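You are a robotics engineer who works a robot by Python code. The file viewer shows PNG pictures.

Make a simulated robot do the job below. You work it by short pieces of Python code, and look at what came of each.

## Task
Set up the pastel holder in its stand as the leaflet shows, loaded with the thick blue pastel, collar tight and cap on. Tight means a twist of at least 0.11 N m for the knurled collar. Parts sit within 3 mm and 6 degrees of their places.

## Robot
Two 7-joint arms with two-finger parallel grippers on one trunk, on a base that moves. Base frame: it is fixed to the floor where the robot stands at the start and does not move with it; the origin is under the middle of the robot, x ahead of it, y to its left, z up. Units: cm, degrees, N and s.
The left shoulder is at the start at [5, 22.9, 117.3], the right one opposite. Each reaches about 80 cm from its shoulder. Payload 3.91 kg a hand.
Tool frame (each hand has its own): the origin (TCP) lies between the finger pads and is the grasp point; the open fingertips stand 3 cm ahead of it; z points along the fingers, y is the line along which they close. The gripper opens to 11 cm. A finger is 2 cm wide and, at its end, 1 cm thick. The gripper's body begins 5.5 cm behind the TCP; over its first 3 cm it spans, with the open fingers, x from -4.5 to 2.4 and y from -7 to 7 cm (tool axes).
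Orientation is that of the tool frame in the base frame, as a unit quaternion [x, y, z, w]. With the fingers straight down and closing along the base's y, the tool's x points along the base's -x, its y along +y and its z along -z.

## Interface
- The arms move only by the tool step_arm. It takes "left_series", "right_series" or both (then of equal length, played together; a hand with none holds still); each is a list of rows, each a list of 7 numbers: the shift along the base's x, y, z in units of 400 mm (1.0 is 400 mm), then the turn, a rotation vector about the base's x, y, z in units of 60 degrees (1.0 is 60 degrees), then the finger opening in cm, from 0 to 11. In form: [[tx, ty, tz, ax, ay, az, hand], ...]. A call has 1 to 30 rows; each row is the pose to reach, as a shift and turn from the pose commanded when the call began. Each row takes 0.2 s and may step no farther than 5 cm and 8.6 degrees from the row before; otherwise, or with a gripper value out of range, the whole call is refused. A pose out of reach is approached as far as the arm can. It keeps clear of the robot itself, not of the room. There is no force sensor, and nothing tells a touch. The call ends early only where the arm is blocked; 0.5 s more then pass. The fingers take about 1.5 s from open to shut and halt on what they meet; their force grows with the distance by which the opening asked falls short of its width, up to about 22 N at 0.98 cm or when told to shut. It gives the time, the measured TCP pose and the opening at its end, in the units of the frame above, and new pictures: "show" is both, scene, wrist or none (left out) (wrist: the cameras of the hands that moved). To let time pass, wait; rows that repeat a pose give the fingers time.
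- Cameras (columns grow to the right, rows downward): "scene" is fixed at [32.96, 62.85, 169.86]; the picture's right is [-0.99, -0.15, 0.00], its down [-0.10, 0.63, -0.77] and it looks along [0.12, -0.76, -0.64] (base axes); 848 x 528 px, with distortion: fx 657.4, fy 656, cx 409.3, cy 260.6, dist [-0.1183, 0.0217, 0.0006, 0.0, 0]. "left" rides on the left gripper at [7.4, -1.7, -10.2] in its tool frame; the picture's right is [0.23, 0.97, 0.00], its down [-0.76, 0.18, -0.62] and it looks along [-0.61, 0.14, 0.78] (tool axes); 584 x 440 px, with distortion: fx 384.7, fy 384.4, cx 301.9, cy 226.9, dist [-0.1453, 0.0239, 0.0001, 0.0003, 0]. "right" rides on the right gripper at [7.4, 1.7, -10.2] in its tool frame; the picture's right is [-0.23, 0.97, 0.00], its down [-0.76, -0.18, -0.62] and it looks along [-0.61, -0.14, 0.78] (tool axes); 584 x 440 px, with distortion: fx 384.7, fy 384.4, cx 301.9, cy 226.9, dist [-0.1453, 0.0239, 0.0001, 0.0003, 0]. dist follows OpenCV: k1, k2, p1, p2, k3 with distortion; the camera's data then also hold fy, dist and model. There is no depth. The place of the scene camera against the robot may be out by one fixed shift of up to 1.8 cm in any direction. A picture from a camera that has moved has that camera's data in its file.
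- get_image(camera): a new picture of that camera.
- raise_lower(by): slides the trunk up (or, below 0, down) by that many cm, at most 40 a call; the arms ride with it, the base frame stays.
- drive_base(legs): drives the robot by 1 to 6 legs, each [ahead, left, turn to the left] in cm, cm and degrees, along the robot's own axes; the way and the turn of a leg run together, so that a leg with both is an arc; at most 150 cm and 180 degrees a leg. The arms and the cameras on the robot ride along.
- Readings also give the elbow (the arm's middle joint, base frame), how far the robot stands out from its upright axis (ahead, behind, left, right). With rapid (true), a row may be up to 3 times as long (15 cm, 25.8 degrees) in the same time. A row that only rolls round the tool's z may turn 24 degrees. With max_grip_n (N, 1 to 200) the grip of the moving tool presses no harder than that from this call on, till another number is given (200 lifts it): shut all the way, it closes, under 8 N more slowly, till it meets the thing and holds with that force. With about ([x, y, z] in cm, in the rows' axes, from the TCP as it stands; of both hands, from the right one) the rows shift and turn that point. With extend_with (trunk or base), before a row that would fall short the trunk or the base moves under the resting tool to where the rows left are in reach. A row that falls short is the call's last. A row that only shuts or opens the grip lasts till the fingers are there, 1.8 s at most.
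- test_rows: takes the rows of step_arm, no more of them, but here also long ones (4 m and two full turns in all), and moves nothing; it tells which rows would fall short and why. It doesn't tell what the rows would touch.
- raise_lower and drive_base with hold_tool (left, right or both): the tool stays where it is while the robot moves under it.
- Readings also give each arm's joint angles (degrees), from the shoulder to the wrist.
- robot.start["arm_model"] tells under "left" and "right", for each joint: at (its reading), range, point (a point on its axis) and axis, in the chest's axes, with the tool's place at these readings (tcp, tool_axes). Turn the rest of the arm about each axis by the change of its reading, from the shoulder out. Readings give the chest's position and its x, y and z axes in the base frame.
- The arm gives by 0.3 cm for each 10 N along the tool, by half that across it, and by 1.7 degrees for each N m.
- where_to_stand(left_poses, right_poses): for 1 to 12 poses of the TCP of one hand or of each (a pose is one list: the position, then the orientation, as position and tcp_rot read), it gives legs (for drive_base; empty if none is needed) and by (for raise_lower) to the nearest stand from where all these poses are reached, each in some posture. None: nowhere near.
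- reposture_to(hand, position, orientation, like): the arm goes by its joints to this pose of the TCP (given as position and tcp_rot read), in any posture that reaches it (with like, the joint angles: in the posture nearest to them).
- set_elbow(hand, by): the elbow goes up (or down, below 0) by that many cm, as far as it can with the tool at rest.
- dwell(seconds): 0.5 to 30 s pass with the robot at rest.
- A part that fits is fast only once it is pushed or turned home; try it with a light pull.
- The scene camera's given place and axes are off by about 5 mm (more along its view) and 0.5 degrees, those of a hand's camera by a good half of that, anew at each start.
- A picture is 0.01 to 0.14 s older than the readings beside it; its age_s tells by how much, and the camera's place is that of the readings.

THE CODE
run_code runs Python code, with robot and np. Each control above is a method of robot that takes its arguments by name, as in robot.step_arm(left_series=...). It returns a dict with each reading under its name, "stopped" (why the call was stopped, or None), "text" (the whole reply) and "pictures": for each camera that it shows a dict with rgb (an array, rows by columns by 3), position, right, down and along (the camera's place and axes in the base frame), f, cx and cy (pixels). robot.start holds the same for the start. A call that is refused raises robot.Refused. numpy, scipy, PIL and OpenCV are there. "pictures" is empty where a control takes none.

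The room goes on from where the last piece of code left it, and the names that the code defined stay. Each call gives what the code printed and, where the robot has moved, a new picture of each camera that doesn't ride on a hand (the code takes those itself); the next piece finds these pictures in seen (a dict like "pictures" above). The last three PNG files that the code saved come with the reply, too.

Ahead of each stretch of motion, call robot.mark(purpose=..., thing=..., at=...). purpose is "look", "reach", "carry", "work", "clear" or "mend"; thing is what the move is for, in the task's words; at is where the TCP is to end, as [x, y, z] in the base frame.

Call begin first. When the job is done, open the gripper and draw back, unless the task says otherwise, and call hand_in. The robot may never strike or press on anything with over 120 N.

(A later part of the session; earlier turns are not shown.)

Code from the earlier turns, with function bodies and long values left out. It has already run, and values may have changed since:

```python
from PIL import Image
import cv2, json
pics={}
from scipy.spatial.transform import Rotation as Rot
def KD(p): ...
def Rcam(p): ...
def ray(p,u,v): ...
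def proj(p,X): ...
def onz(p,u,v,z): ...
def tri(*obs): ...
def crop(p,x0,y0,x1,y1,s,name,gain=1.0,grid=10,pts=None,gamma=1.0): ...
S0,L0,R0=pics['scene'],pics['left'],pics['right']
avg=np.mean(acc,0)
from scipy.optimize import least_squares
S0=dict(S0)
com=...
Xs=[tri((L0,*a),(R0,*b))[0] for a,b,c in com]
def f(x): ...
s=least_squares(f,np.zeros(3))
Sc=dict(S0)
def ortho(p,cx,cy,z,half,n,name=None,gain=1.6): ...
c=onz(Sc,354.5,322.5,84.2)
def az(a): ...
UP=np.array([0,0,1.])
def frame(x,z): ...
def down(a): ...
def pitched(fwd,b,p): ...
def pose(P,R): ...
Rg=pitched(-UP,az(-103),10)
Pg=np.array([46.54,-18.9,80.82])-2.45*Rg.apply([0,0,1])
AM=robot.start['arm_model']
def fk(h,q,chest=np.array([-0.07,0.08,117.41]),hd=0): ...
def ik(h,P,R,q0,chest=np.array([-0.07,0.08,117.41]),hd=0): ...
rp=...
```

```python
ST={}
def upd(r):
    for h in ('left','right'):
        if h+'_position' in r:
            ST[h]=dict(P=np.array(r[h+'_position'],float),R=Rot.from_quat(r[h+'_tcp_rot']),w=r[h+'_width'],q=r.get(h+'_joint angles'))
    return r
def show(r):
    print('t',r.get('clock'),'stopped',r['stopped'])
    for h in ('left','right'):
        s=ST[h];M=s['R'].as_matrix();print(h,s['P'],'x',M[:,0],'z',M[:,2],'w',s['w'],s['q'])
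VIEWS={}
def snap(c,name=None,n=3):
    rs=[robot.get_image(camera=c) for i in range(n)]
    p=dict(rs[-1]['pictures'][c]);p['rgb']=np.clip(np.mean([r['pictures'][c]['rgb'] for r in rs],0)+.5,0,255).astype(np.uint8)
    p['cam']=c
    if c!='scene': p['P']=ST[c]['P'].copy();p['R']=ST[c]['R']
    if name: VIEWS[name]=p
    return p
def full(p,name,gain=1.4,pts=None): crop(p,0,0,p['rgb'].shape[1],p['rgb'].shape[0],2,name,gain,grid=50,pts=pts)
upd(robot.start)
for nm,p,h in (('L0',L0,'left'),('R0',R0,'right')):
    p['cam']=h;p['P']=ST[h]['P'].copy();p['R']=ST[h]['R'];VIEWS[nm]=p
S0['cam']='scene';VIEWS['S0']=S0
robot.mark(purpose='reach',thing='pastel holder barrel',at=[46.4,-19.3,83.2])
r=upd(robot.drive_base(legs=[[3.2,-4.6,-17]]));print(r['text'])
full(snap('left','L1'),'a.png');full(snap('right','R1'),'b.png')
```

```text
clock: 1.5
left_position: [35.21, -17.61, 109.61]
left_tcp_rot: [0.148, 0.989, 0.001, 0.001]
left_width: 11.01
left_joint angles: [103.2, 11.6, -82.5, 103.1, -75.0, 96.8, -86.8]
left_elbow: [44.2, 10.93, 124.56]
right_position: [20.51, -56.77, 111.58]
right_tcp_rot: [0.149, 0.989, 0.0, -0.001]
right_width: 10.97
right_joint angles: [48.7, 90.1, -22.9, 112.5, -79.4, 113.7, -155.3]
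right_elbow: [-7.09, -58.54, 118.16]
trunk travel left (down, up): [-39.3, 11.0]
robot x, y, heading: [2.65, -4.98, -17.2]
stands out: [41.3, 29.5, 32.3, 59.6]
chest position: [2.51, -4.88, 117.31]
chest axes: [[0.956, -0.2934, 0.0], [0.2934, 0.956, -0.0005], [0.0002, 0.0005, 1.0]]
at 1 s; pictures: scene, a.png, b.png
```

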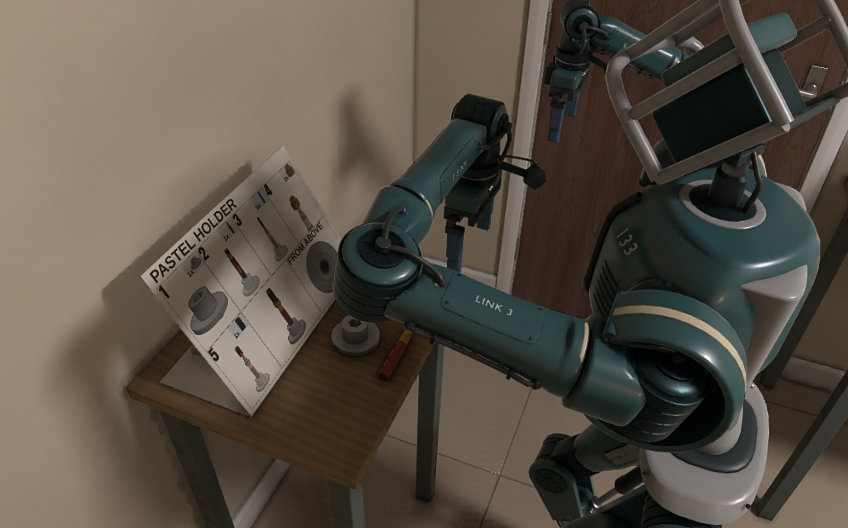

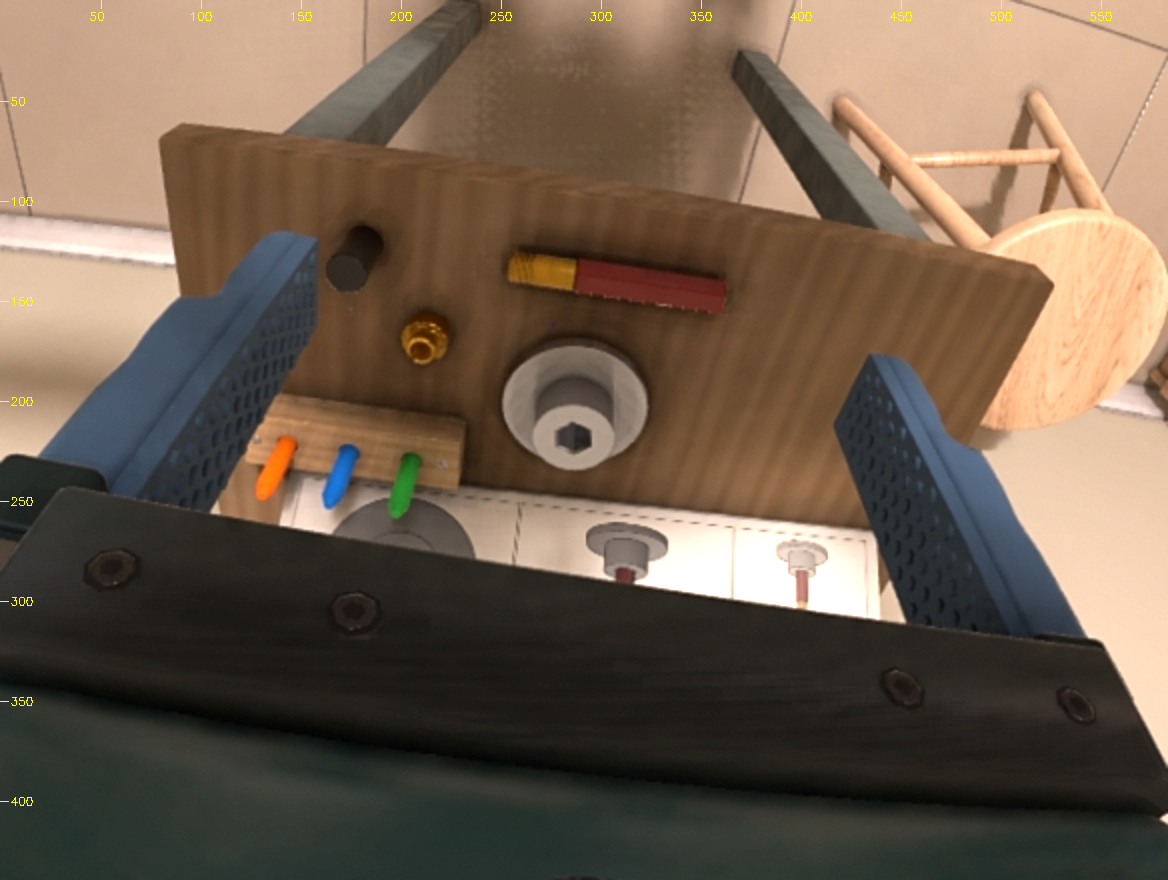

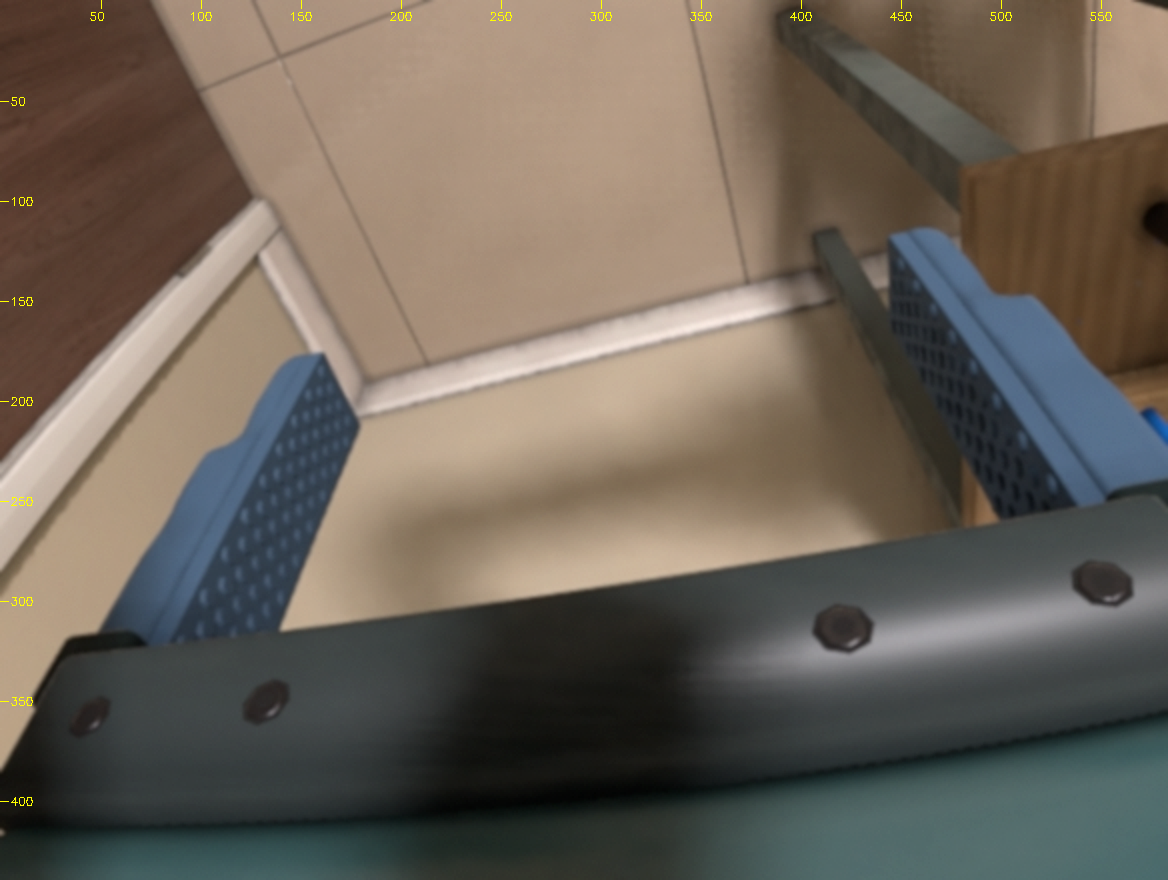

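```python
from scipy.spatial.transform import Slerp
from scipy.interpolate import PchipInterpolator
GW={'left':11.0,'right':11.0}
def plan(h,wps,v=3.5,w=7.0,nmin=2,ease=True,P0=None,R0_=None):
    """wps: list of (P,R,width); returns absolute samples"""
    Ps=[ST[h]['P'] if P0 is None else P0]+[np.array(a[0],float) for a in wps]
    Rs=[ST[h]['R'] if R0_ is None else R0_]+[a[1] for a in wps]; Ws=[GW[h]]+[a[2] for a in wps]
    d=[max(np.linalg.norm(Ps[i+1]-Ps[i])/v,np.degrees((Rs[i+1]*Rs[i].inv()).magnitude())/w,1e-3) for i in range(len(wps))]
    s=np.r_[0,np.cumsum(d)];T=s[-1]
    n=max(nmin,int(np.ceil(T+(1.5 if ease else 0))))
    if ease and n>2:
        sp=np.minimum(1,np.minimum(np.arange(n)+0.9,n-np.arange(n)-0.3)/1.8);u=np.cumsum(sp)/sp.sum()*T
    else: u=np.arange(1,n+1)/n*T
    u=np.minimum(u,T)
    P=PchipInterpolator(s,np.array(Ps))(u);R=Slerp(s,Rot.concatenate(Rs))(u);W=np.interp(u,s,Ws)
    return [(P[i],R[i],W[i]) for i in range(n)]
def torows(h,sm):
    P0=ST[h]['P'];R0_=ST[h]['R'];rows=[];prev=np.zeros(3)
    for P,R,W in sm:
        rv=(R*R0_.inv()).as_rotvec();a=np.linalg.norm(rv)
        if a>1e-6:
            alt=rv*(1-2*np.pi/a)
            if np.linalg.norm(alt-prev)<np.linalg.norm(rv-prev): rv=alt
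        prev=rv
        rows.append([float(x) for x in np.r_[(P-P0)/40,np.degrees(rv)/60,W]])
    return rows
def mk(L,R):
    kw={}
    if L: kw['left_series']=torows('left',L)
    if R: kw['right_series']=torows('right',R)
    n=max(len(v) for v in kw.values())
    for k in kw: kw[k]=kw[k]+[kw[k][-1]]*(n-len(kw[k]))
    return kw
def test(L=None,R=None): print(robot.test_rows(**mk(L,R))['text'])
def go(L=None,R=None,**k):
    r=upd(robot.step_arm(**mk(L,R),**k))
    if L: GW['left']=L[-1][2]
    if R: GW['right']=R[-1][2]
    show(r);return r
def rel(h,rows,**k):
    """rows in cm / deg / cm, relative to the commanded pose"""
    rr=[[a[0]/40,a[1]/40,a[2]/40,a[3]/60,a[4]/60,a[5]/60,a[6]] for a in rows]
    r=upd(robot.step_arm(**{h+'_series':[[float(x) for x in a] for a in rr]},**k));GW[h]=rows[-1][6];show(r);return r
L1=VIEWS['L1']
print(tri((L1,276.3,161.7),(L0,112,128.3),(R0,514,137.3)),tri((L1,175,153.7),(L0,13.5,96.2),(R0,418,139.3)))
print(onz(L1,254,133,80.82),onz(L1,362,147,80.82),onz(L1,286.5,218.5,84.2))
sm=plan('left',[(Pg+[0,0,8],Rg,4.5)])
print(len(sm));test(L=sm)
```

```text
(array([ 49.65, -21.6 ,  80.16]), [0.13, 0.08, 0.12]) (array([ 47.75, -33.49,  79.93]), [0.07, 0.04, 0.03])
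[ 45.452 -23.688  80.82 ] [ 47.949 -11.827  80.82 ] [ 54.894 -20.857  84.2  ]
15
every row is in reach
at 1 s; pictures: scene
```

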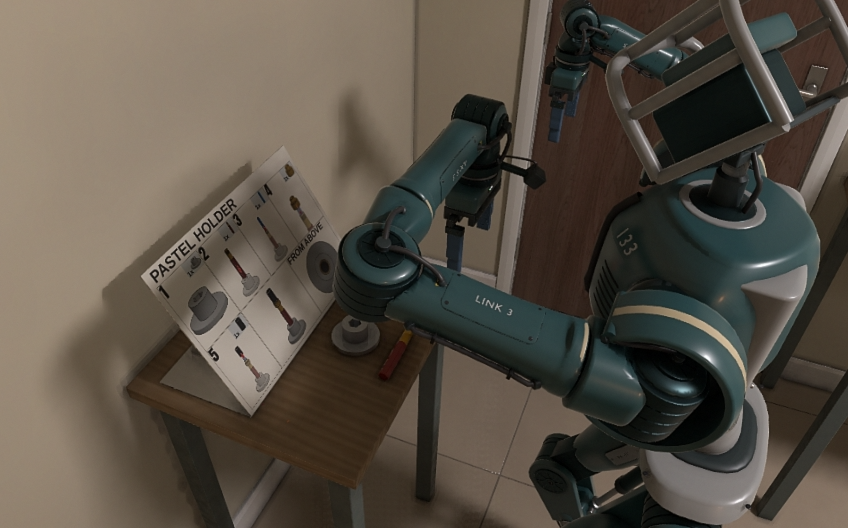

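```python
bdir=az(-102)
Rg=pitched(-UP,bdir,10); G=np.array([47.97,-11.82,80.82])+7.35*bdir
Pg=G-2.45*Rg.apply([0,0,1]);print(Pg)
robot.mark(purpose='reach',thing='pastel holder barrel',at=list(map(float,Pg)))
r=go(L=plan('left',[(Pg+[0,0,7],Rg,4.5)]))
full(snap('left','L2'),'a.png')
```

```text
[ 46.353 -19.426  83.233]
t 5.3 stopped None
left [ 46.37 -19.55  90.15] x [-0.203 -0.964 -0.17 ] z [ 0.034  0.166 -0.985] w 4.55 [88.0, 3.8, -103.0, 76.5, -90.9, 86.3, -11.7]
right [ 20.43 -56.78 111.65] x [-0.956  0.295  0.002] z [-0.002  0.    -1.   ] w 10.97 [48.7, 90.0, -22.9, 112.5, -79.5, 113.7, -155.3]
at 5 s; pictures: scene, a.png
```

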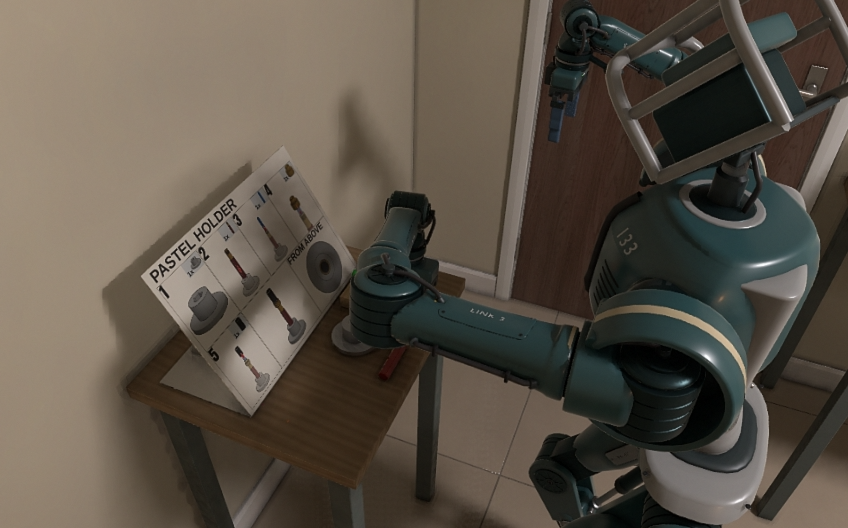

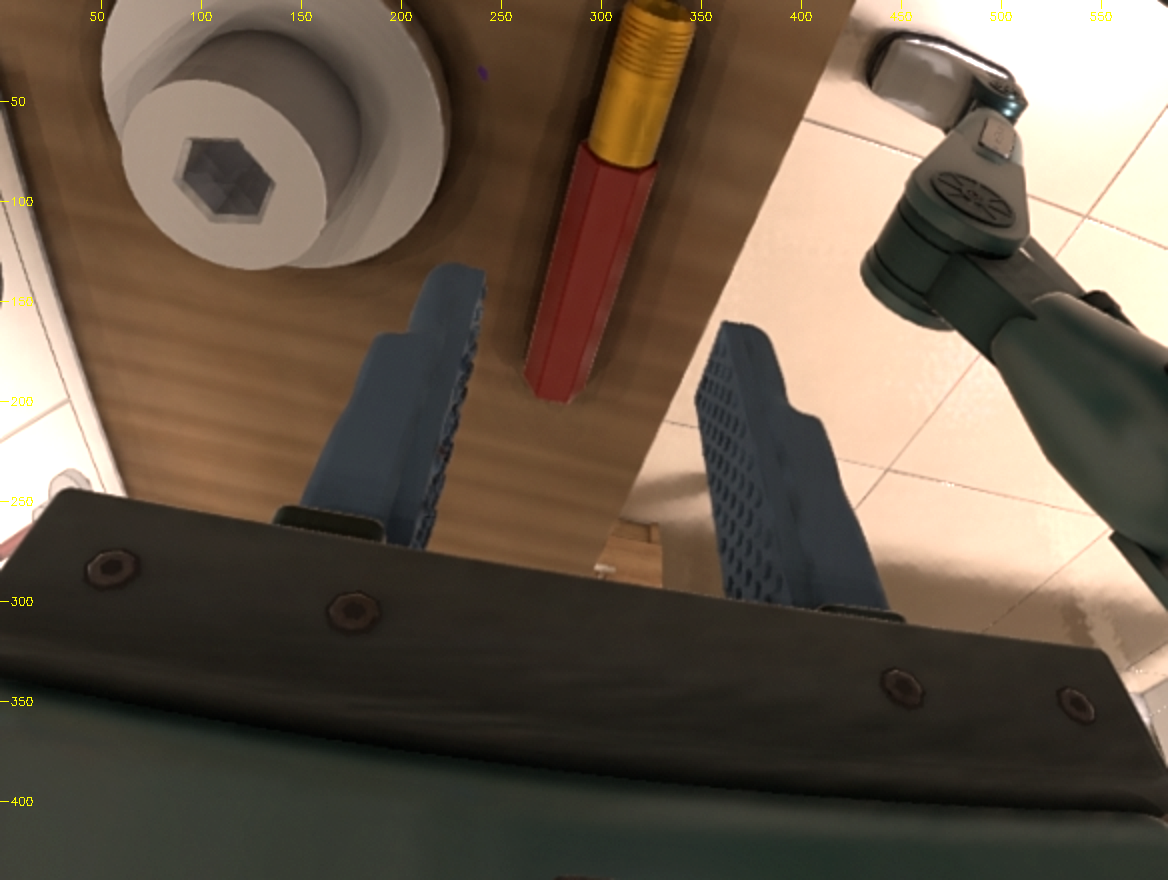

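```python
L2=VIEWS['L2']
def tool2w(p,X): return p['P']+p['R'].apply(X)
tips=lambda w:[[sx,sy*w/2,3] for sy in(-1,1) for sx in (1,-1)]
print(proj(L2,tool2w(L2,tips(4.55))));print(proj(L1,tool2w(L1,tips(11.01))))
crop(L2,40,0,260,150,6,'a.png',1.4)
crop(L2,200,0,400,230,5,'b.png',1.6,pts=proj(L2,tool2w(L2,tips(4.55))))
crop(L1,150,100,380,270,6,'c.png',1.4,pts=proj(L1,tool2w(L1,tips(11.01))))
for k in ('L0','L1','L2'):
    p=VIEWS[k];print(k,p['R'].inv().apply(p['position']-p['P']),p['R'].inv().apply(p['along']),p['R'].inv().apply(p['right']))
```

```text
[[251.315 133.668]
 [243.787 178.175]
 [366.996 158.206]
 [351.587 199.272]]
[[165.249 109.766]
 [163.718 157.153]
 [444.781 169.878]
 [424.693 209.038]]
L0 [  7.201  -1.78  -10.256] [-0.609  0.142  0.78 ] [0.228 0.974 0.001]
L1 [  7.088  -1.807 -10.256] [-0.606  0.141  0.783] [0.228 0.974 0.001]
L2 [  7.428  -1.821 -10.293] [-0.608  0.141  0.781] [0.227 0.974 0.001]
at 5 s; pictures: a.png, b.png, c.png
```

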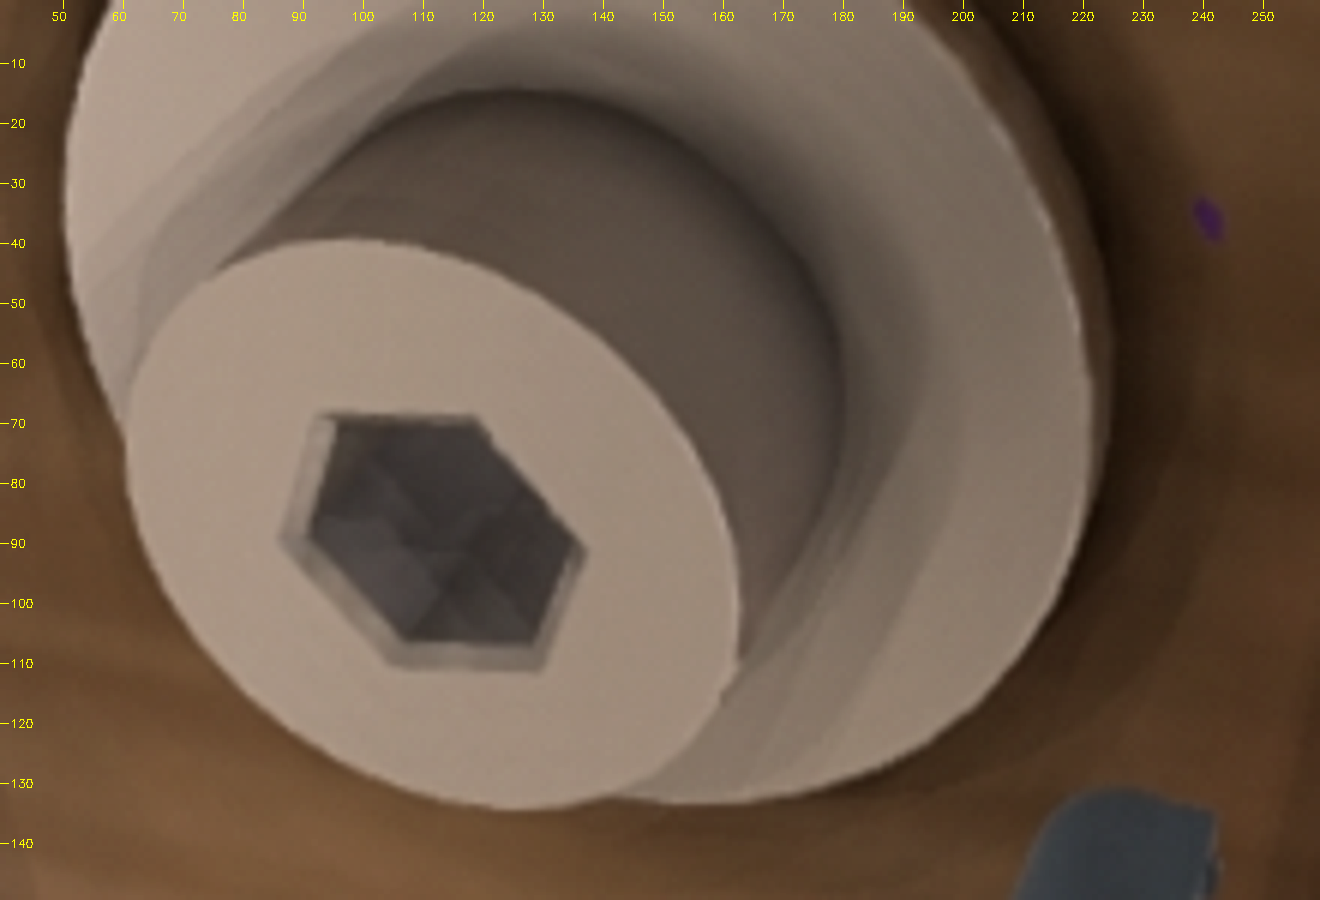

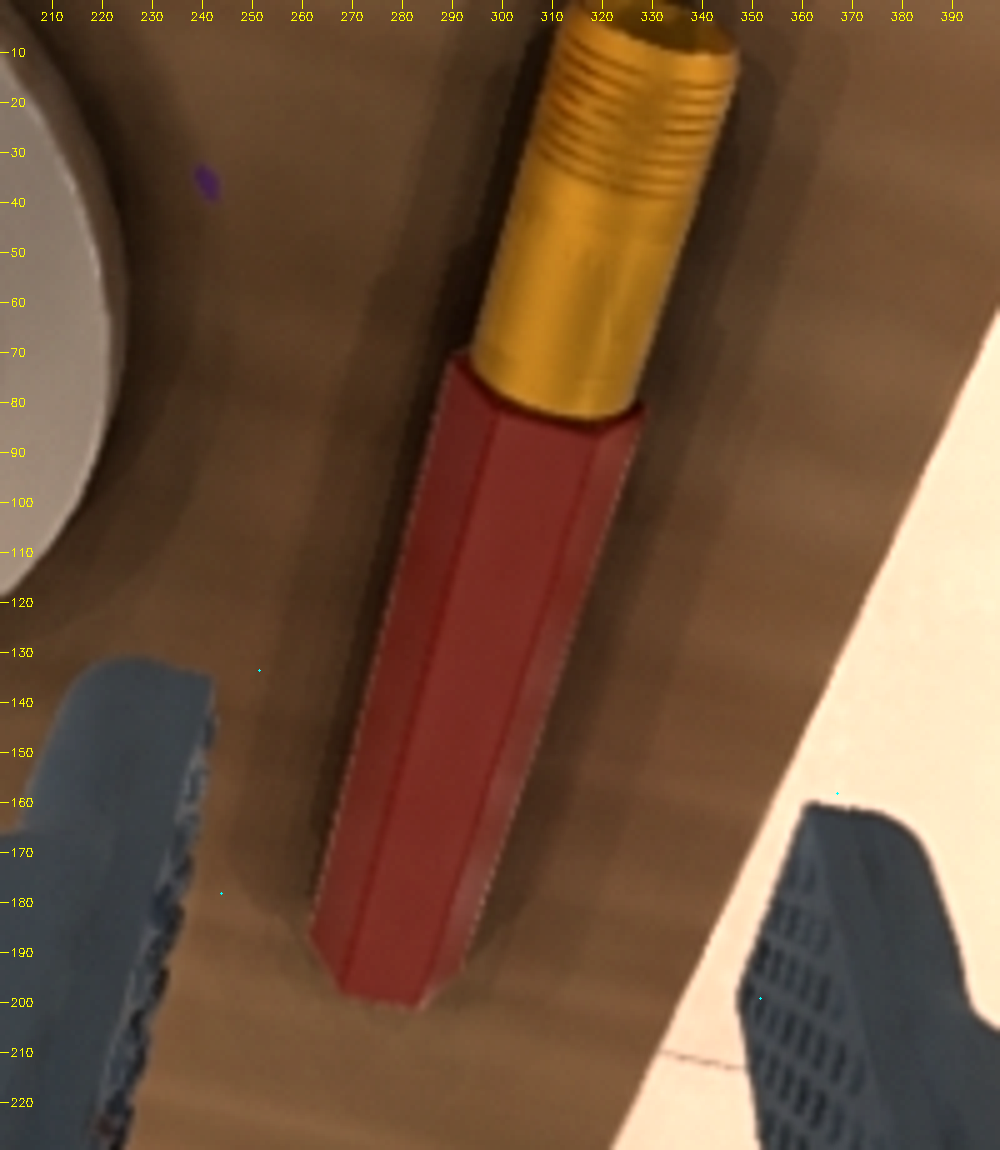

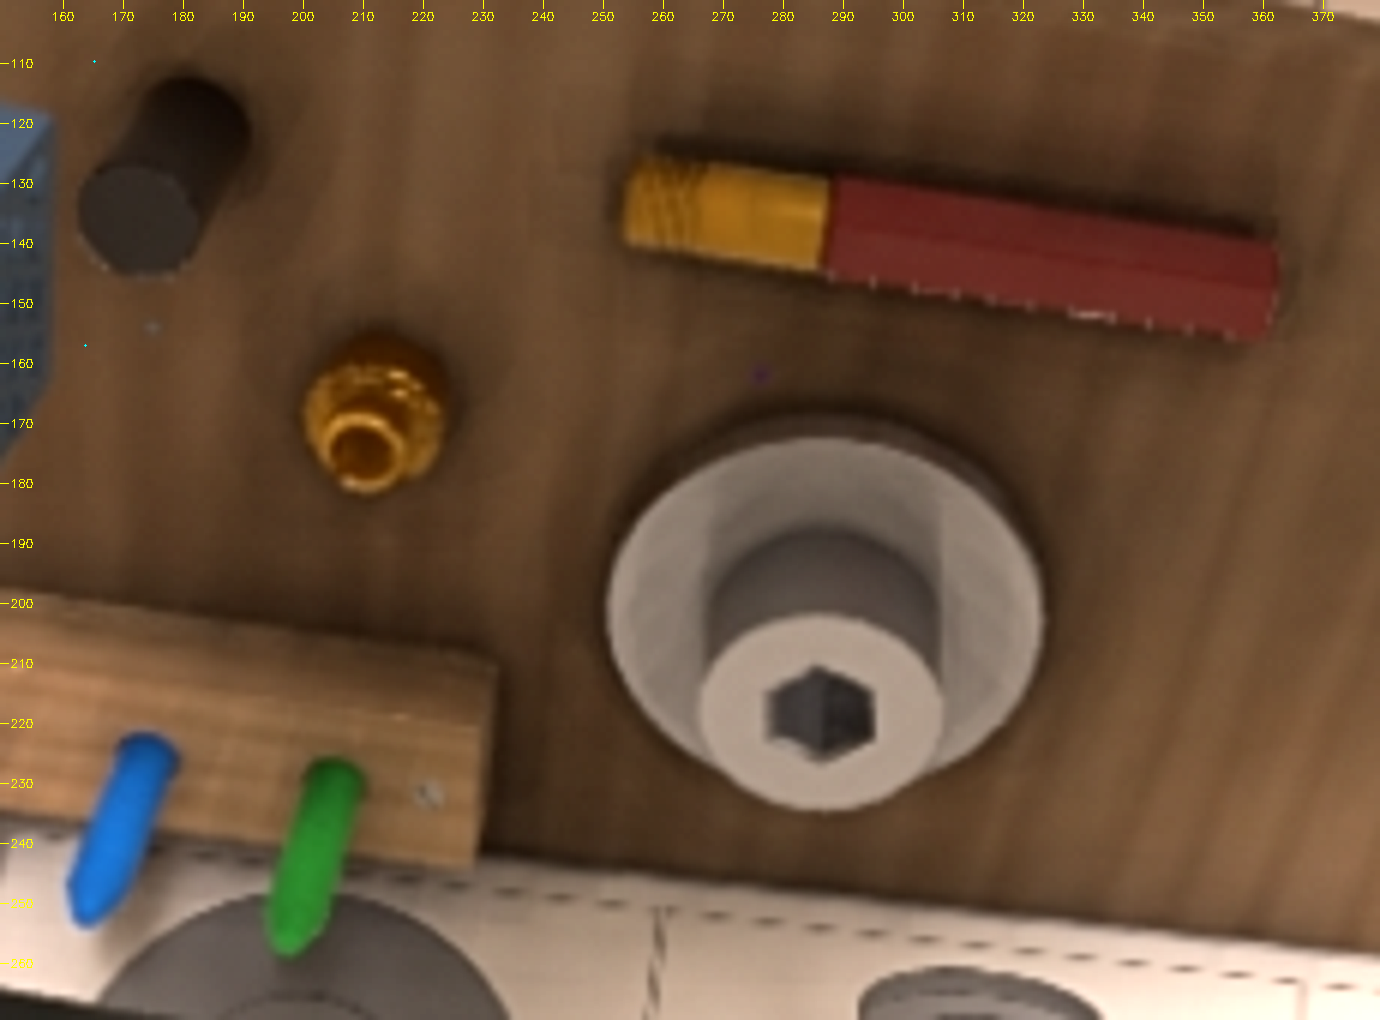

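```python
for c in ('left','right'):
    r=robot.get_image(camera=c);print(r['text']);p=r['pictures'][c];print(p['position'],p['along'],p['right'])
print(VIEWS['R1']['position'],VIEWS['R1']['along'],VIEWS['L2']['position'])
for k in ('R0','R1'):
    p=VIEWS[k];print(k,p['R'].inv().apply(p['position']-p['P']),p['R'].inv().apply(p['along']),p['R'].inv().apply(p['right']))
```

```text
taken
[ 46.29 -28.8   99.03] [ 0.012  0.746 -0.666] [-0.999 -0.018 -0.039]
taken
[ 13.9  -53.03 121.93] [ 0.539 -0.314 -0.781] [0.504 0.864 0.001]
[ 13.97 -53.01 121.94] [ 0.539 -0.313 -0.782] [ 46.29 -28.8   99.03]
R0 [  7.29   1.74 -10.41] [-0.608 -0.142  0.782] [-0.227  0.974  0.   ]
R1 [  7.378   1.663 -10.346] [-0.609 -0.14   0.781] [-0.226  0.974 -0.001]
at 5 s; pictures: none, as the robot has not moved
```

```python
from scipy.ndimage import map_coordinates, gaussian_filter, gaussian_filter1d
NOM={'left':(np.array([7.37,-1.72,-10.25]),),'right':(np.array([7.37,1.72,-10.25]),)}
def nomR(h):
    s=1 if h=='left' else -1
    M=np.array([[s*0.2274,0.9738,0],[-0.761,s*0.1777,-0.6239],[-0.6076,s*0.1418,0.7815]]).T
    return Rot.from_matrix(M)
def toolprior(p):
    h=p['cam'];Rt2=Rot.from_matrix(Rcam(p))*nomR(h).inv()
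    Rt=Rot.concatenate([Rt2,p['R']]).mean()
    P2=p['position']-Rt.apply(NOM[h][0])
    return (P2+p['P'])/2,Rt
PAR={};PRI={}
def addpar(k,v,sig=None,mu=None):
    PAR[k]=np.atleast_1d(np.array(v,float)).copy()
    if sig is not None: PRI[k]=(PAR[k].copy() if mu is None else np.array(mu,float),np.broadcast_to(np.array(sig,float),PAR[k].shape).copy())
for h in ('left','right'): addpar('he_'+h,np.zeros(6),[.25]*3+[.3]*3)
addpar('he_scene',np.zeros(6),[1.]*3+[.5]*3)
def addview(k):
    p=VIEWS[k]
    if p['cam']!='scene':
        p['TP'],p['TR']=toolprior(p);addpar('v_'+k,np.zeros(6),[.05]*3+[.08]*3)
def toolpose(k,A):
    p=VIEWS[k];d=A['v_'+k];return p['TP']+d[:3],Rot.from_rotvec(np.radians(d[3:]))*p['TR']
def campose(k,A):
    p=VIEWS[k];h=p['cam'];e=A['he_'+h]
    if h=='scene': return p['position']+e[:3],(Rot.from_rotvec(np.radians(e[3:])).as_matrix()@Rcam(p))
    P,R=toolpose(k,A)
    return P+R.apply(NOM[h][0]+e[:3]),(R*Rot.from_rotvec(np.radians(e[3:]))*nomR(h)).as_matrix()
def pj(k,X,A=None,cp=None):
    A=A or PAR;p=VIEWS[k];o,M=cp or campose(k,A);c=(np.atleast_2d(X)-o)@M
    x=c[:,0]/c[:,2];y=c[:,1]/c[:,2];r2=x*x+y*y;k1,k2,p1,p2,k3=p['dist'];f=1+k1*r2+k2*r2*r2
    return np.c_[p['f']*(x*f+2*p1*x*y+p2*(r2+2*x*x))+p['cx'],p['fy']*(y*f+p1*(r2+2*y*y)+2*p2*x*y)+p['cy']]
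def cal(k):
    p=dict(VIEWS[k]);o,M=campose(k,PAR);p['position']=o;p['right'],p['down'],p['along']=M.T;return p
OBS={}   # name -> (view, fun(A)->Nx3, uv, normal or None, sigma)
def addpt(name,k,fun,uv,sig=0.6): OBS[name+'@'+k]=(k,fun,np.atleast_2d(np.array(uv,float)),None,sig)
def addedge(name,k,fun,rng=3,sig=0.7,thr=4,sign=0):
    p=VIEWS[k];X=fun(PAR);uv=pj(k,X);t=np.gradient(uv,axis=0);t/=np.linalg.norm(t,axis=1)[:,None];n=np.c_[-t[:,1],t[:,0]]
    s=np.arange(-rng-1,rng+1.01,0.25);Q=uv[:,None]+s[None,:,None]*n[:,None]
    im=p['rgb'].astype(float);H,W=im.shape[:2]
    prof=np.mean([np.stack([map_coordinates(im[...,c],[(Q+o*t[:,None])[...,1],(Q+o*t[:,None])[...,0]],order=1,mode='nearest') for c in range(3)],-1) for o in (-1,0,1)],0)
    g=gaussian_filter1d(prof,2.5,axis=1,order=1)*4;m=np.linalg.norm(g,axis=2)
    if sign: m=m*(np.sign(g.sum(2))==sign)
    m[:,:4]=0;m[:,-4:]=0;i=m.argmax(1);ar=np.arange(len(i))
    ok=(m[ar,i]>thr)&(i>4)&(i<len(s)-5)&(uv[:,0]>3)&(uv[:,0]<W-4)&(uv[:,1]>3)&(uv[:,1]<H-4)
    i=np.clip(i,1,len(s)-2);a,b,c=m[ar,i-1],m[ar,i],m[ar,i+1];d=s[i]+0.25*0.5*(a-c)/(a-2*b+c-1e-9)
    idx=np.where(ok)[0]
    if len(idx): OBS[name+'@'+k]=(k,lambda A,fun=fun,idx=idx:fun(A)[idx],(uv+d[:,None]*n)[idx],n[idx],sig)
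    else: OBS.pop(name+'@'+k,None)
def resid(A,names=None):
    out={};cps={}
    for nm,(k,fun,uv,n,sig) in OBS.items():
        if names is not None and nm not in names: continue
        if k not in cps: cps[k]=campose(k,A)
        d=pj(k,fun(A),A,cps[k])-uv
        out[nm]=(d.ravel() if n is None else (d*n).sum(1))/sig
    return out
def solve(keys=None,names=None,verbose=True):
    keys=keys or list(PAR);sz=np.cumsum([0]+[len(PAR[k]) for k in keys])
    def un(x):
        A=dict(PAR);A.update({k:x[sz[i]:sz[i+1]] for i,k in enumerate(keys)});return A
    def f(x):
        A=un(x);r=np.concatenate(list(resid(A,names).values()));r=r/np.sqrt(np.sqrt(1+(r/1.5)**2))
        return np.concatenate([r]+[(A[k]-PRI[k][0])/PRI[k][1] for k in keys if k in PRI]+[(x-x0)*1e-2])
    x0=np.concatenate([PAR[k] for k in keys]);s=least_squares(f,x0,method='lm',max_nfev=3000)
    PAR.update(un(s.x));sd=np.sqrt(np.diag(np.linalg.inv(s.jac.T@s.jac)))
    if verbose:
        for i,k in enumerate(keys):
            if not k.startswith('v_') or verbose>1: print(k,PAR[k],'+-',sd[sz[i]:sz[i+1]].round(2))
        print({k:(len(v),round(float(np.sqrt(np.mean(v**2))*OBS[k][4]),2)) for k,v in resid(PAR,names).items()})
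def overlay(k,box,s,name,gain=1.4,extra=None):
    im=crop(VIEWS[k],*box,s,None,gain)
    T=lambda q:(int((q[0]-box[0]+.5)*s),int((q[1]-box[1]+.5)*s))
    for nm,(kk,fun,uv,n,sig) in OBS.items():
        if kk==k:
            for q in uv: cv2.circle(im,T(q),1,(0,255,0),-1)
            for q in pj(k,fun(PAR)): cv2.circle(im,T(q),1,(255,0,255),-1)
    if extra is not None:
        for q in pj(k,extra): cv2.circle(im,T(q),1,(0,255,255),-1)
    Image.fromarray(im).save(name)
def circ(c,r,a0=0,a1=360,n=40):
    a=np.radians(np.linspace(a0,a1,n,endpoint=(a1-a0)<360));return np.c_[c[0]+r*np.cos(a),c[1]+r*np.sin(a),np.full(n,c[2])]
VIEWS['S0']['position']=pics['scene']['position']
for k in ('L0','L1','L2','R0'): addview(k)
feat={'purple':{'L0':(112,128.3),'R0':(514,137.3),'S0':(384,338.5),'L1':(276.3,161.8),'L2':(241,36)},
 'grey':{'L0':(13.5,96.2),'R0':(418,139.3),'L1':(174.8,153.9)},
 'screw':{'L0':(47,186),'R0':(456.7,212.3),'S0':(350.7,295.3),'L1':(221,231.7)},
 'gtip':{'L0':(9.5,204),'R0':(453,237.5),'S0':(354.5,270),'L1':(197.5,257)},
 'btip':{'R0':(421.3,237.5),'S0':(363.5,258),'L1':(164,252.5)},
 'captop':{'L1':(172.7,136),'L0':(2.5,76),'R0':(441.5,119)},
 'coltop':{'L0':(39.5,124.7),'S0':(392.3,302),'L1':(210.3,175)}}
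for nm,o in feat.items():
    addpar(nm,tri(*[(Sc if k=='S0' else VIEWS[k],*uv) for k,uv in o.items()])[0])
    for k,uv in o.items(): addpt(nm,k,lambda A,nm=nm:A[nm][None],uv,0.5 if nm in('purple','grey','screw') else 0.8)
addpar('ztab',[80.0],[1.0])
for nm in ('purple','grey'):
    for k,uv in feat[nm].items(): addpt(nm,k,lambda A,nm=nm:np.array([[A[nm][0],A[nm][1],A['ztab'][0]]]),uv,0.5)
addpar('stand',[54.9,-20.85,84.2]);addpar('sdim',[2.4,4.5,81.0]);addpar('hex',[1.15,2.0])
def hexpts(A):
    a=np.radians(A['hex'][1]+60*np.arange(6));return A['stand']+A['hex'][0]*np.c_[np.cos(a),np.sin(a),0*a]
print(pj('L2',hexpts(PAR)),pj('L1',hexpts(PAR)))
addpar('ftip',[0.9,3.0,0.0],[0.15,0.05,0.08],mu=[1,3,0])
def ftip(k,w,sel):
    def f(A):
        P,R=toolpose(k,A);t=A['ftip'];return P+R.apply([[sx*t[0],sy*(w/2+t[2]),t[1]] for sx,sy in sel])
    return f
crop(L1,130,100,180,180,10,'a.png',1.4);crop(L1,400,160,460,230,10,'b.png',1.4)
```

```text
[[ 90.415  88.723]
 [109.55  107.544]
 [132.732 106.579]
 [138.186  86.135]
 [118.795  65.483]
 [ 94.177  67.17 ]] [[287.139 226.551]
 [294.932 222.069]
 [293.807 214.275]
 [284.626 211.008]
 [276.76  215.697]
 [278.147 223.443]]
at 5 s; pictures: a.png, b.png
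```

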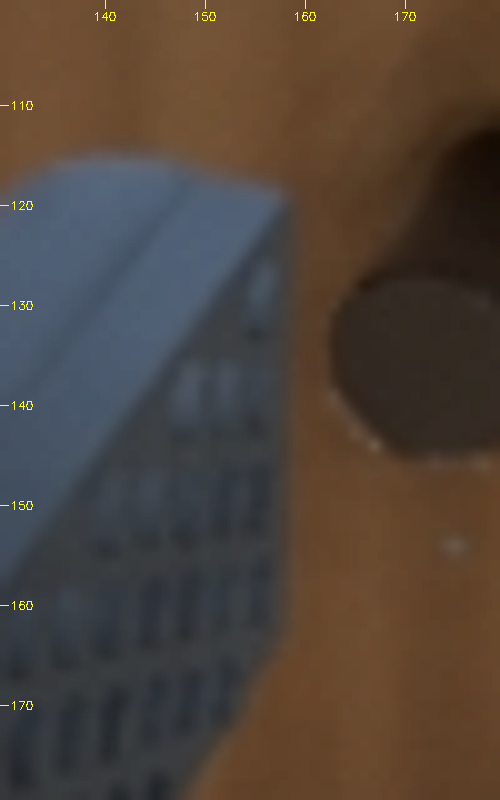

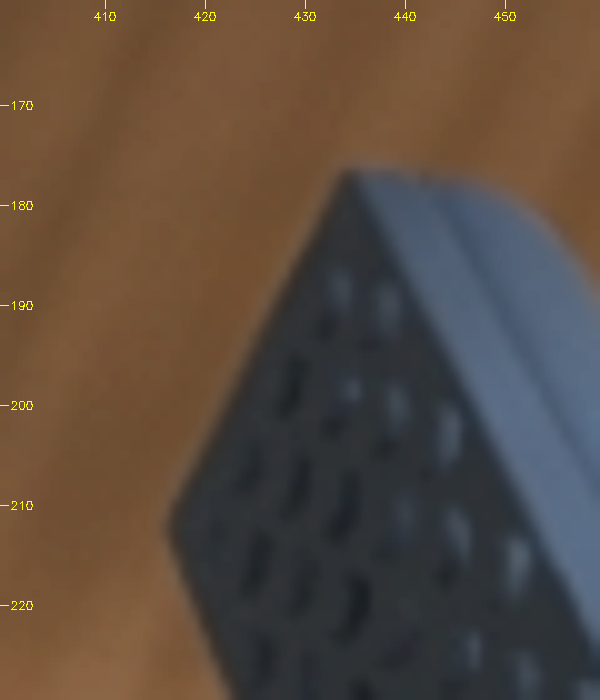

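```python
addpt('ft','L1',ftip('L1',11.0,[(1,-1),(-1,-1),(1,1),(-1,1)]),[(158.7,118.7),(158.3,162.8),(433.8,176.4),(416,212.2)],0.7)
addpt('ft','L2',ftip('L2',4.5,[(1,-1),(1,1),(-1,1)]),[(242,134.6),(360.7,160),(347,199.3)],1.0)
addpt('ft','R0',ftip('R0',11.0,[(1,1),(-1,1),(1,-1),(-1,-1)]),[(444,117),(445.3,165),(161.5,176),(179.3,212.5)],1.0)
addpt('hex','L2',hexpts,[(85.7,89.3),(104.7,110.3),(129.8,111.5),(137.5,91),(118.7,68.7),(92,67.8)],0.6)
addpt('standc','L1',lambda A:A['stand'][None],(286.3,218.3));addpt('standc','S0',lambda A:A['stand'][None],(354.5,322.4))
# barrel: red end centre xy, azimuth; dims: across flats, red length, total length, brass radius
addpar('bar',[47.97,-11.82,-102]);addpar('bdim',[1.6,8.4,12.0,0.76])
def barframe(A):
    b=az(A['bar'][2]);return np.array([A['bar'][0],A['bar'][1],A['ztab'][0]+A['bdim'][0]/2]),b,np.cross(UP,b)
def barv(A,s,ang):
    o,b,l=barframe(A);r=A['bdim'][0]/np.sqrt(3);a=np.radians(ang)
    return o+np.outer(np.atleast_1d(s),b)+r*(np.cos(a)*l+np.sin(a)*UP)
addpt('barc','L2',lambda A:np.vstack([barv(A,0,0),barv(A,0,60),barv(A,0,120),barv(A,A['bdim'][1],0),barv(A,A['bdim'][1],60),barv(A,A['bdim'][1],120),barv(A,A['bdim'][1],180)]),[(261.6,187.3),(267.5,198.6),(283.7,201.2),(289.6,71),(299.5,83),(319,86.8),(329,80.5)],0.7)
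addpt('barc','L1',lambda A:np.vstack([barv(A,0,60),barv(A,0,120),barv(A,0,180)]),[(360.3,156),(362.5,148.5),(361.7,140.3)],1.0)
solve()
top=lambda A:circ(A['stand'],A['sdim'][0],n=60)
for it in range(2):
    for k in ('L1','L2','S0'): addedge('top',k,top,rng=2)
    addedge('fl','L1',lambda A:circ([*A['stand'][:2],A['sdim'][2]],A['sdim'][1],50,290,40),rng=2)
    addedge('fl','L2',lambda A:circ([*A['stand'][:2],A['sdim'][2]],A['sdim'][1],-10,200,40),rng=2)
    addedge('fl','S0',lambda A:circ([*A['stand'][:2],A['sdim'][2]],A['sdim'][1],-30,220,30),rng=1.5)
    for k in ('L1','L2','L0','R0'):
        s0=4.5 if k=='R0' else 0.5
        for ang in ((0,180) if k=='L2' else (60,)):
            addedge('be%d'%ang,k,lambda A,ang=ang,s0=s0,k=k:barv(A,np.linspace(s0,8 if k!='L0' else 2.5,12),ang),rng=2)
    solve(verbose=it*2)
overlay('L2',(40,0,360,220),4,'a.png');overlay('L1',(150,100,380,270),6,'b.png')
```

```text
he_left [ 0.31   0.136 -0.222  0.016 -0.281  0.055] +- [0.07 0.05 0.09 0.14 0.16 0.13]
he_right [-0.008  0.029  0.127  0.133 -0.05  -0.223] +- [0.07 0.06 0.09 0.17 0.17 0.16]
he_scene [-0.523 -0.308  0.212 -0.209  0.478  0.108] +- [0.71 0.72 0.79 0.33 0.38 0.35]
purple [ 49.709 -21.551  79.99 ] +- [  0.06   0.07 100.  ]
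grey [ 47.685 -33.506  79.94 ] +- [  0.08   0.08 100.  ]
screw [ 57.829 -29.475  82.482] +- [0.12 0.09 0.2 ]
gtip [ 57.423 -31.444  87.446] +- [0.14 0.1  0.2 ]
btip [ 56.466 -35.282  87.513] +- [0.17 0.1  0.22]
captop [ 43.747 -31.665  83.658] +- [0.09 0.09 0.19]
coltop [ 49.465 -29.068  82.397] +- [0.16 0.16 0.3 ]
ztab [79.942] +- [0.16]
stand [ 55.092 -20.765  84.059] +- [0.1  0.09 0.16]
sdim [ 2.4  4.5 81. ] +- [100. 100. 100.]
hex [ 1.252 -3.219] +- [0.02 0.58]
ftip [0.967 3.004 0.088] +- [0.01 0.05 0.03]
bar [  48.101  -11.836 -103.175] +- [0.06 0.11 0.27]
bdim [ 1.773  8.28  12.     0.76 ] +- [  0.03   0.07 100.   100.  ]
{'purple@L0': (2, 0.18), 'purple@R0': (2, 0.17), 'purple@S0': (2, 0.23), 'purple@L1': (2, 0.2), 'purple@L2': (2, 0.05), 'grey@L0': (2, 0.15), 'grey@R0': (2, 0.15), 'grey@L1': (2, 0.02), 'screw@L0': (2, 0.13), 'screw@R0': (2, 0.05), 'screw@S0': (2, 0.16), 'screw@L1': (2, 0.11), 'gtip@L0': (2, 0.22), 'gtip@R0': (2, 0.25), 'gtip@S0': (2, 0.4), 'gtip@L1': (2, 0.36), 'btip@R0': (2, 0.27), 'btip@S0': (2, 0.41), 'btip@L1': (2, 0.23), 'captop@L1': (2, 0.17), 'captop@L0': (2, 0.13), 'captop@R0': (2, 0.04), 'coltop@L0': (2, 0.16), 'coltop@S0': (2, 0.11), 'coltop@L1': (2, 0.11), 'ft@L1': (8, 0.3), 'ft@L2': (6, 0.77), 'ft@R0': (8, 0.94), 'hex@L2': (12, 0.13), 'standc@L1': (2, 0.14), 'standc@S0': (2, 0.07), 'barc@L2': (14, 0.42), 'barc@L1': (6, 0.42)}
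he_left [ 0.282  0.104 -0.218 -0.092 -0.2    0.024] +- [0.06 0.04 0.08 0.1  0.12 0.12]
he_right [ 0.019  0.018  0.125  0.24  -0.036 -0.518] +- [0.07 0.06 0.09 0.17 0.17 0.15]
he_scene [-0.276 -0.283  0.085 -0.191  0.466 -0.04 ] +- [0.63 0.57 0.66 0.3  0.32 0.32]
v_L0 [ 0.045  0.014  0.014  0.036 -0.062  0.001] +- [0.04 0.05 0.05 0.07 0.07 0.07]
v_L1 [-0.035 -0.02  -0.011 -0.028  0.051 -0.006] +- [0.04 0.04 0.05 0.07 0.07 0.07]
v_L2 [-0.005  0.002 -0.004  0.     0.01  -0.003] +- [0.05 0.05 0.05 0.08 0.07 0.08]
v_R0 [-0.004  0.005  0.001 -0.017 -0.006  0.041] +- [0.05 0.05 0.05 0.08 0.08 0.08]
purple [ 49.711 -21.507  79.99 ] +- [  0.06   0.06 100.  ]
grey [ 47.665 -33.453  79.94 ] +- [  0.08   0.08 100.  ]
screw [ 57.777 -29.384  82.437] +- [0.11 0.08 0.15]
gtip [ 57.364 -31.348  87.409] +- [0.13 0.1  0.16]
btip [ 56.417 -35.188  87.459] +- [0.15 0.1  0.18]
captop [ 43.727 -31.624  83.554] +- [0.09 0.09 0.17]
coltop [ 49.473 -29.022  82.296] +- [0.15 0.16 0.27]
ztab [79.847] +- [0.11]
stand [ 55.126 -20.702  83.984] +- [0.07 0.06 0.11]
sdim [ 2.407  4.508 80.914] +- [0.01 0.02 0.12]
hex [ 1.257 -3.158] +- [0.01 0.61]
ftip [0.967 3.004 0.085] +- [0.01 0.05 0.03]
bar [  48.095  -11.799 -103.064] +- [0.05 0.07 0.2 ]
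bdim [ 1.829  8.29  12.     0.76 ] +- [  0.02   0.05 100.   100.  ]
{'purple@L0': (2, 0.16), 'purple@R0': (2, 0.82), 'purple@S0': (2, 0.36), 'purple@L1': (2, 0.14), 'purple@L2': (2, 0.12), 'grey@L0': (2, 0.35), 'grey@R0': (2, 0.36), 'grey@L1': (2, 0.07), 'screw@L0': (2, 0.11), 'screw@R0': (2, 0.31), 'screw@S0': (2, 0.3), 'screw@L1': (2, 0.07), 'gtip@L0': (2, 0.07), 'gtip@R0': (2, 0.15), 'gtip@S0': (2, 0.22), 'gtip@L1': (2, 0.29), 'btip@R0': (2, 0.22), 'btip@S0': (2, 0.3), 'btip@L1': (2, 0.16), 'captop@L1': (2, 0.14), 'captop@L0': (2, 0.43), 'captop@R0': (2, 0.27), 'coltop@L0': (2, 0.15), 'coltop@S0': (2, 0.15), 'coltop@L1': (2, 0.13), 'ft@L1': (8, 0.32), 'ft@L2': (6, 0.79), 'ft@R0': (8, 0.85), 'hex@L2': (12, 0.33), 'standc@L1': (2, 0.42), 'standc@S0': (2, 0.08), 'barc@L2': (14, 0.55), 'barc@L1': (6, 0.52), 'top@L1': (58, 0.21), 'top@L2': (59, 0.27), 'top@S0': (60, 0.13), 'fl@L1': (40, 0.11), 'fl@L2': (28, 0.34), 'fl@S0': (29, 0.16), 'be60@L1': (12, 0.37), 'be0@L2': (12, 0.33), 'be180@L2': (12, 0.19), 'be60@L0': (12, 0.2), 'be60@R0': (7, 0.35)}
at 5 s; pictures: a.png, b.png
```

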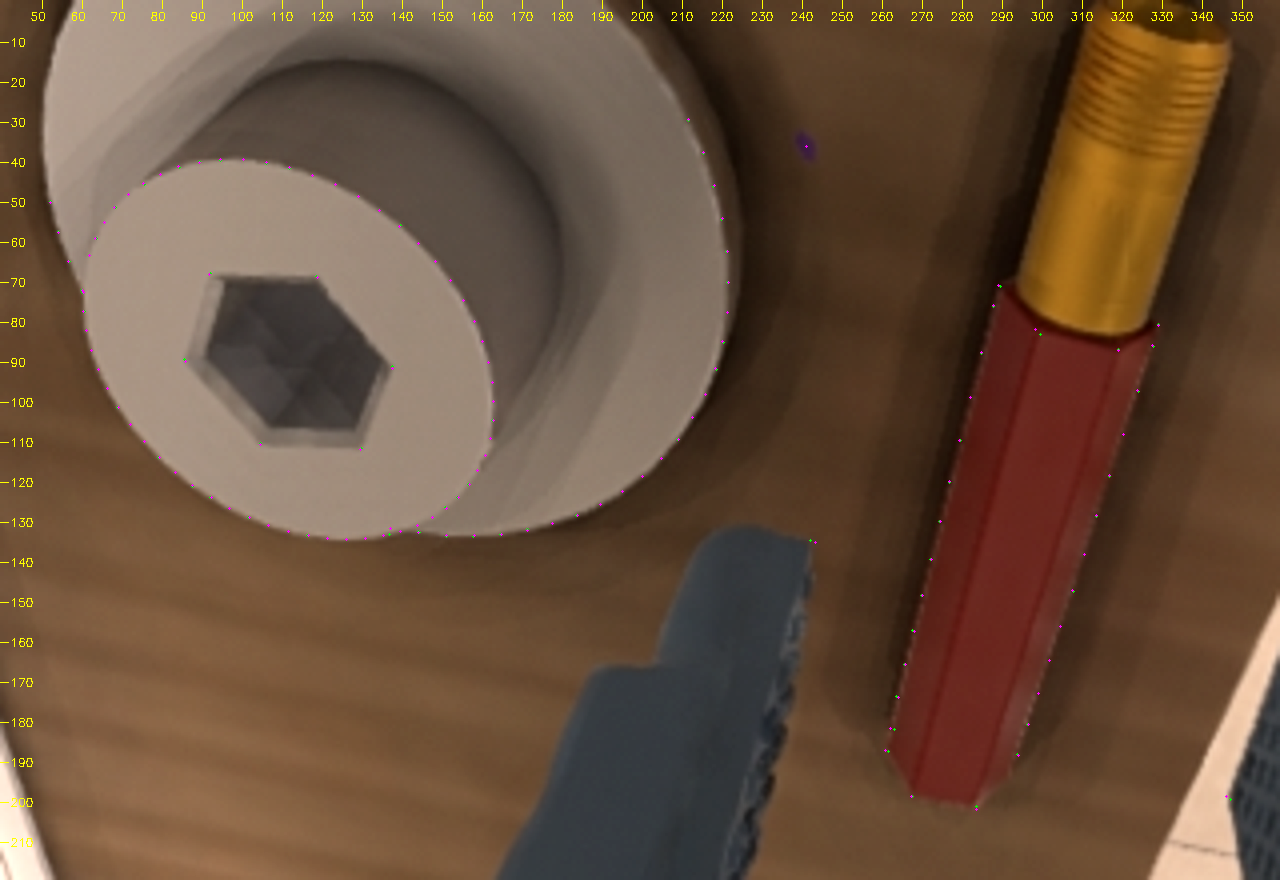

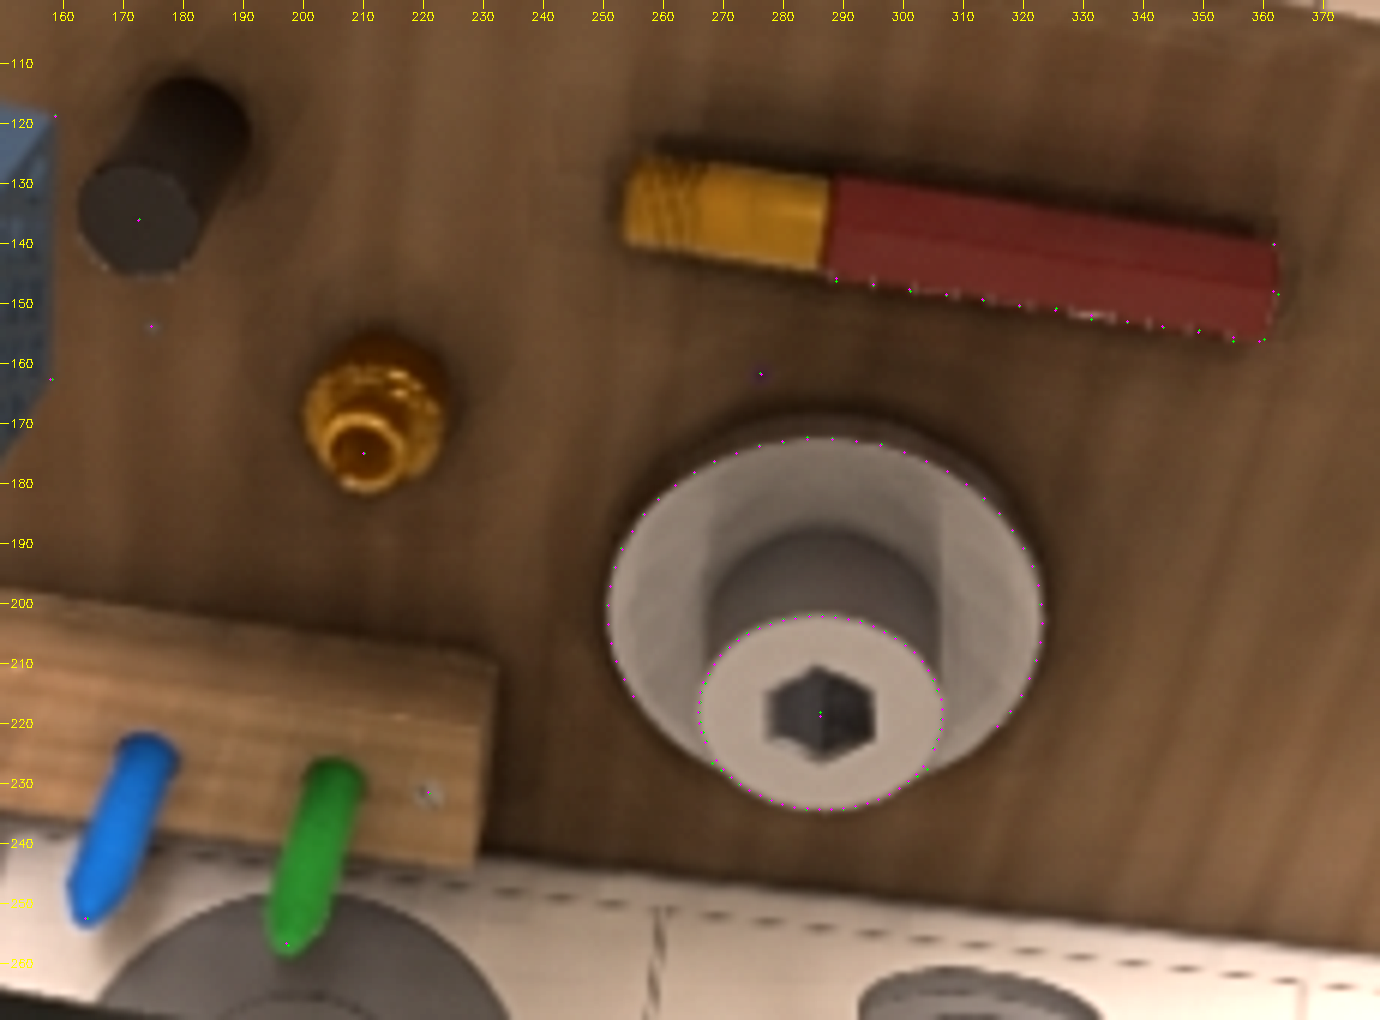

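```python
o,bdir,l=barframe(PAR)
Rg=pitched(-UP,bdir,10); G=o+7.2*bdir; G[2]=80.8
Pg=G-2.52*Rg.apply([0,0,1]);print(Pg)
# start from the best estimate of the present pose
ST['left']['P'],ST['left']['R']=toolpose('L2',PAR)
robot.mark(purpose='reach',thing='pastel holder barrel',at=list(map(float,Pg)))
sm=plan('left',[(Pg+[0,0,2.5],Rg,4.0),(Pg,Rg,3.4)],v=2.0)
r=go(L=sm)
p=snap('left','L3');addview('L3')
overlay('L3',(0,0,584,330),2,'a.png',extra=np.vstack([barv(PAR,np.linspace(0,8.29,12),a) for a in (0,60,120,180)]+[top(PAR)]))
```

```text
[ 46.369 -19.239  83.282]
t 7.0 stopped None
left [ 46.36 -19.29  83.38] x [-0.222 -0.959 -0.175] z [ 0.043  0.169 -0.985] w 3.38 [81.3, 2.2, -107.4, 72.1, -95.9, 80.4, -13.5]
right [ 20.43 -56.78 111.65] x [-0.956  0.295  0.002] z [-0.002  0.    -1.   ] w 10.97 [48.7, 90.0, -22.9, 112.5, -79.5, 113.7, -155.3]
at 7 s; pictures: scene, a.png
```

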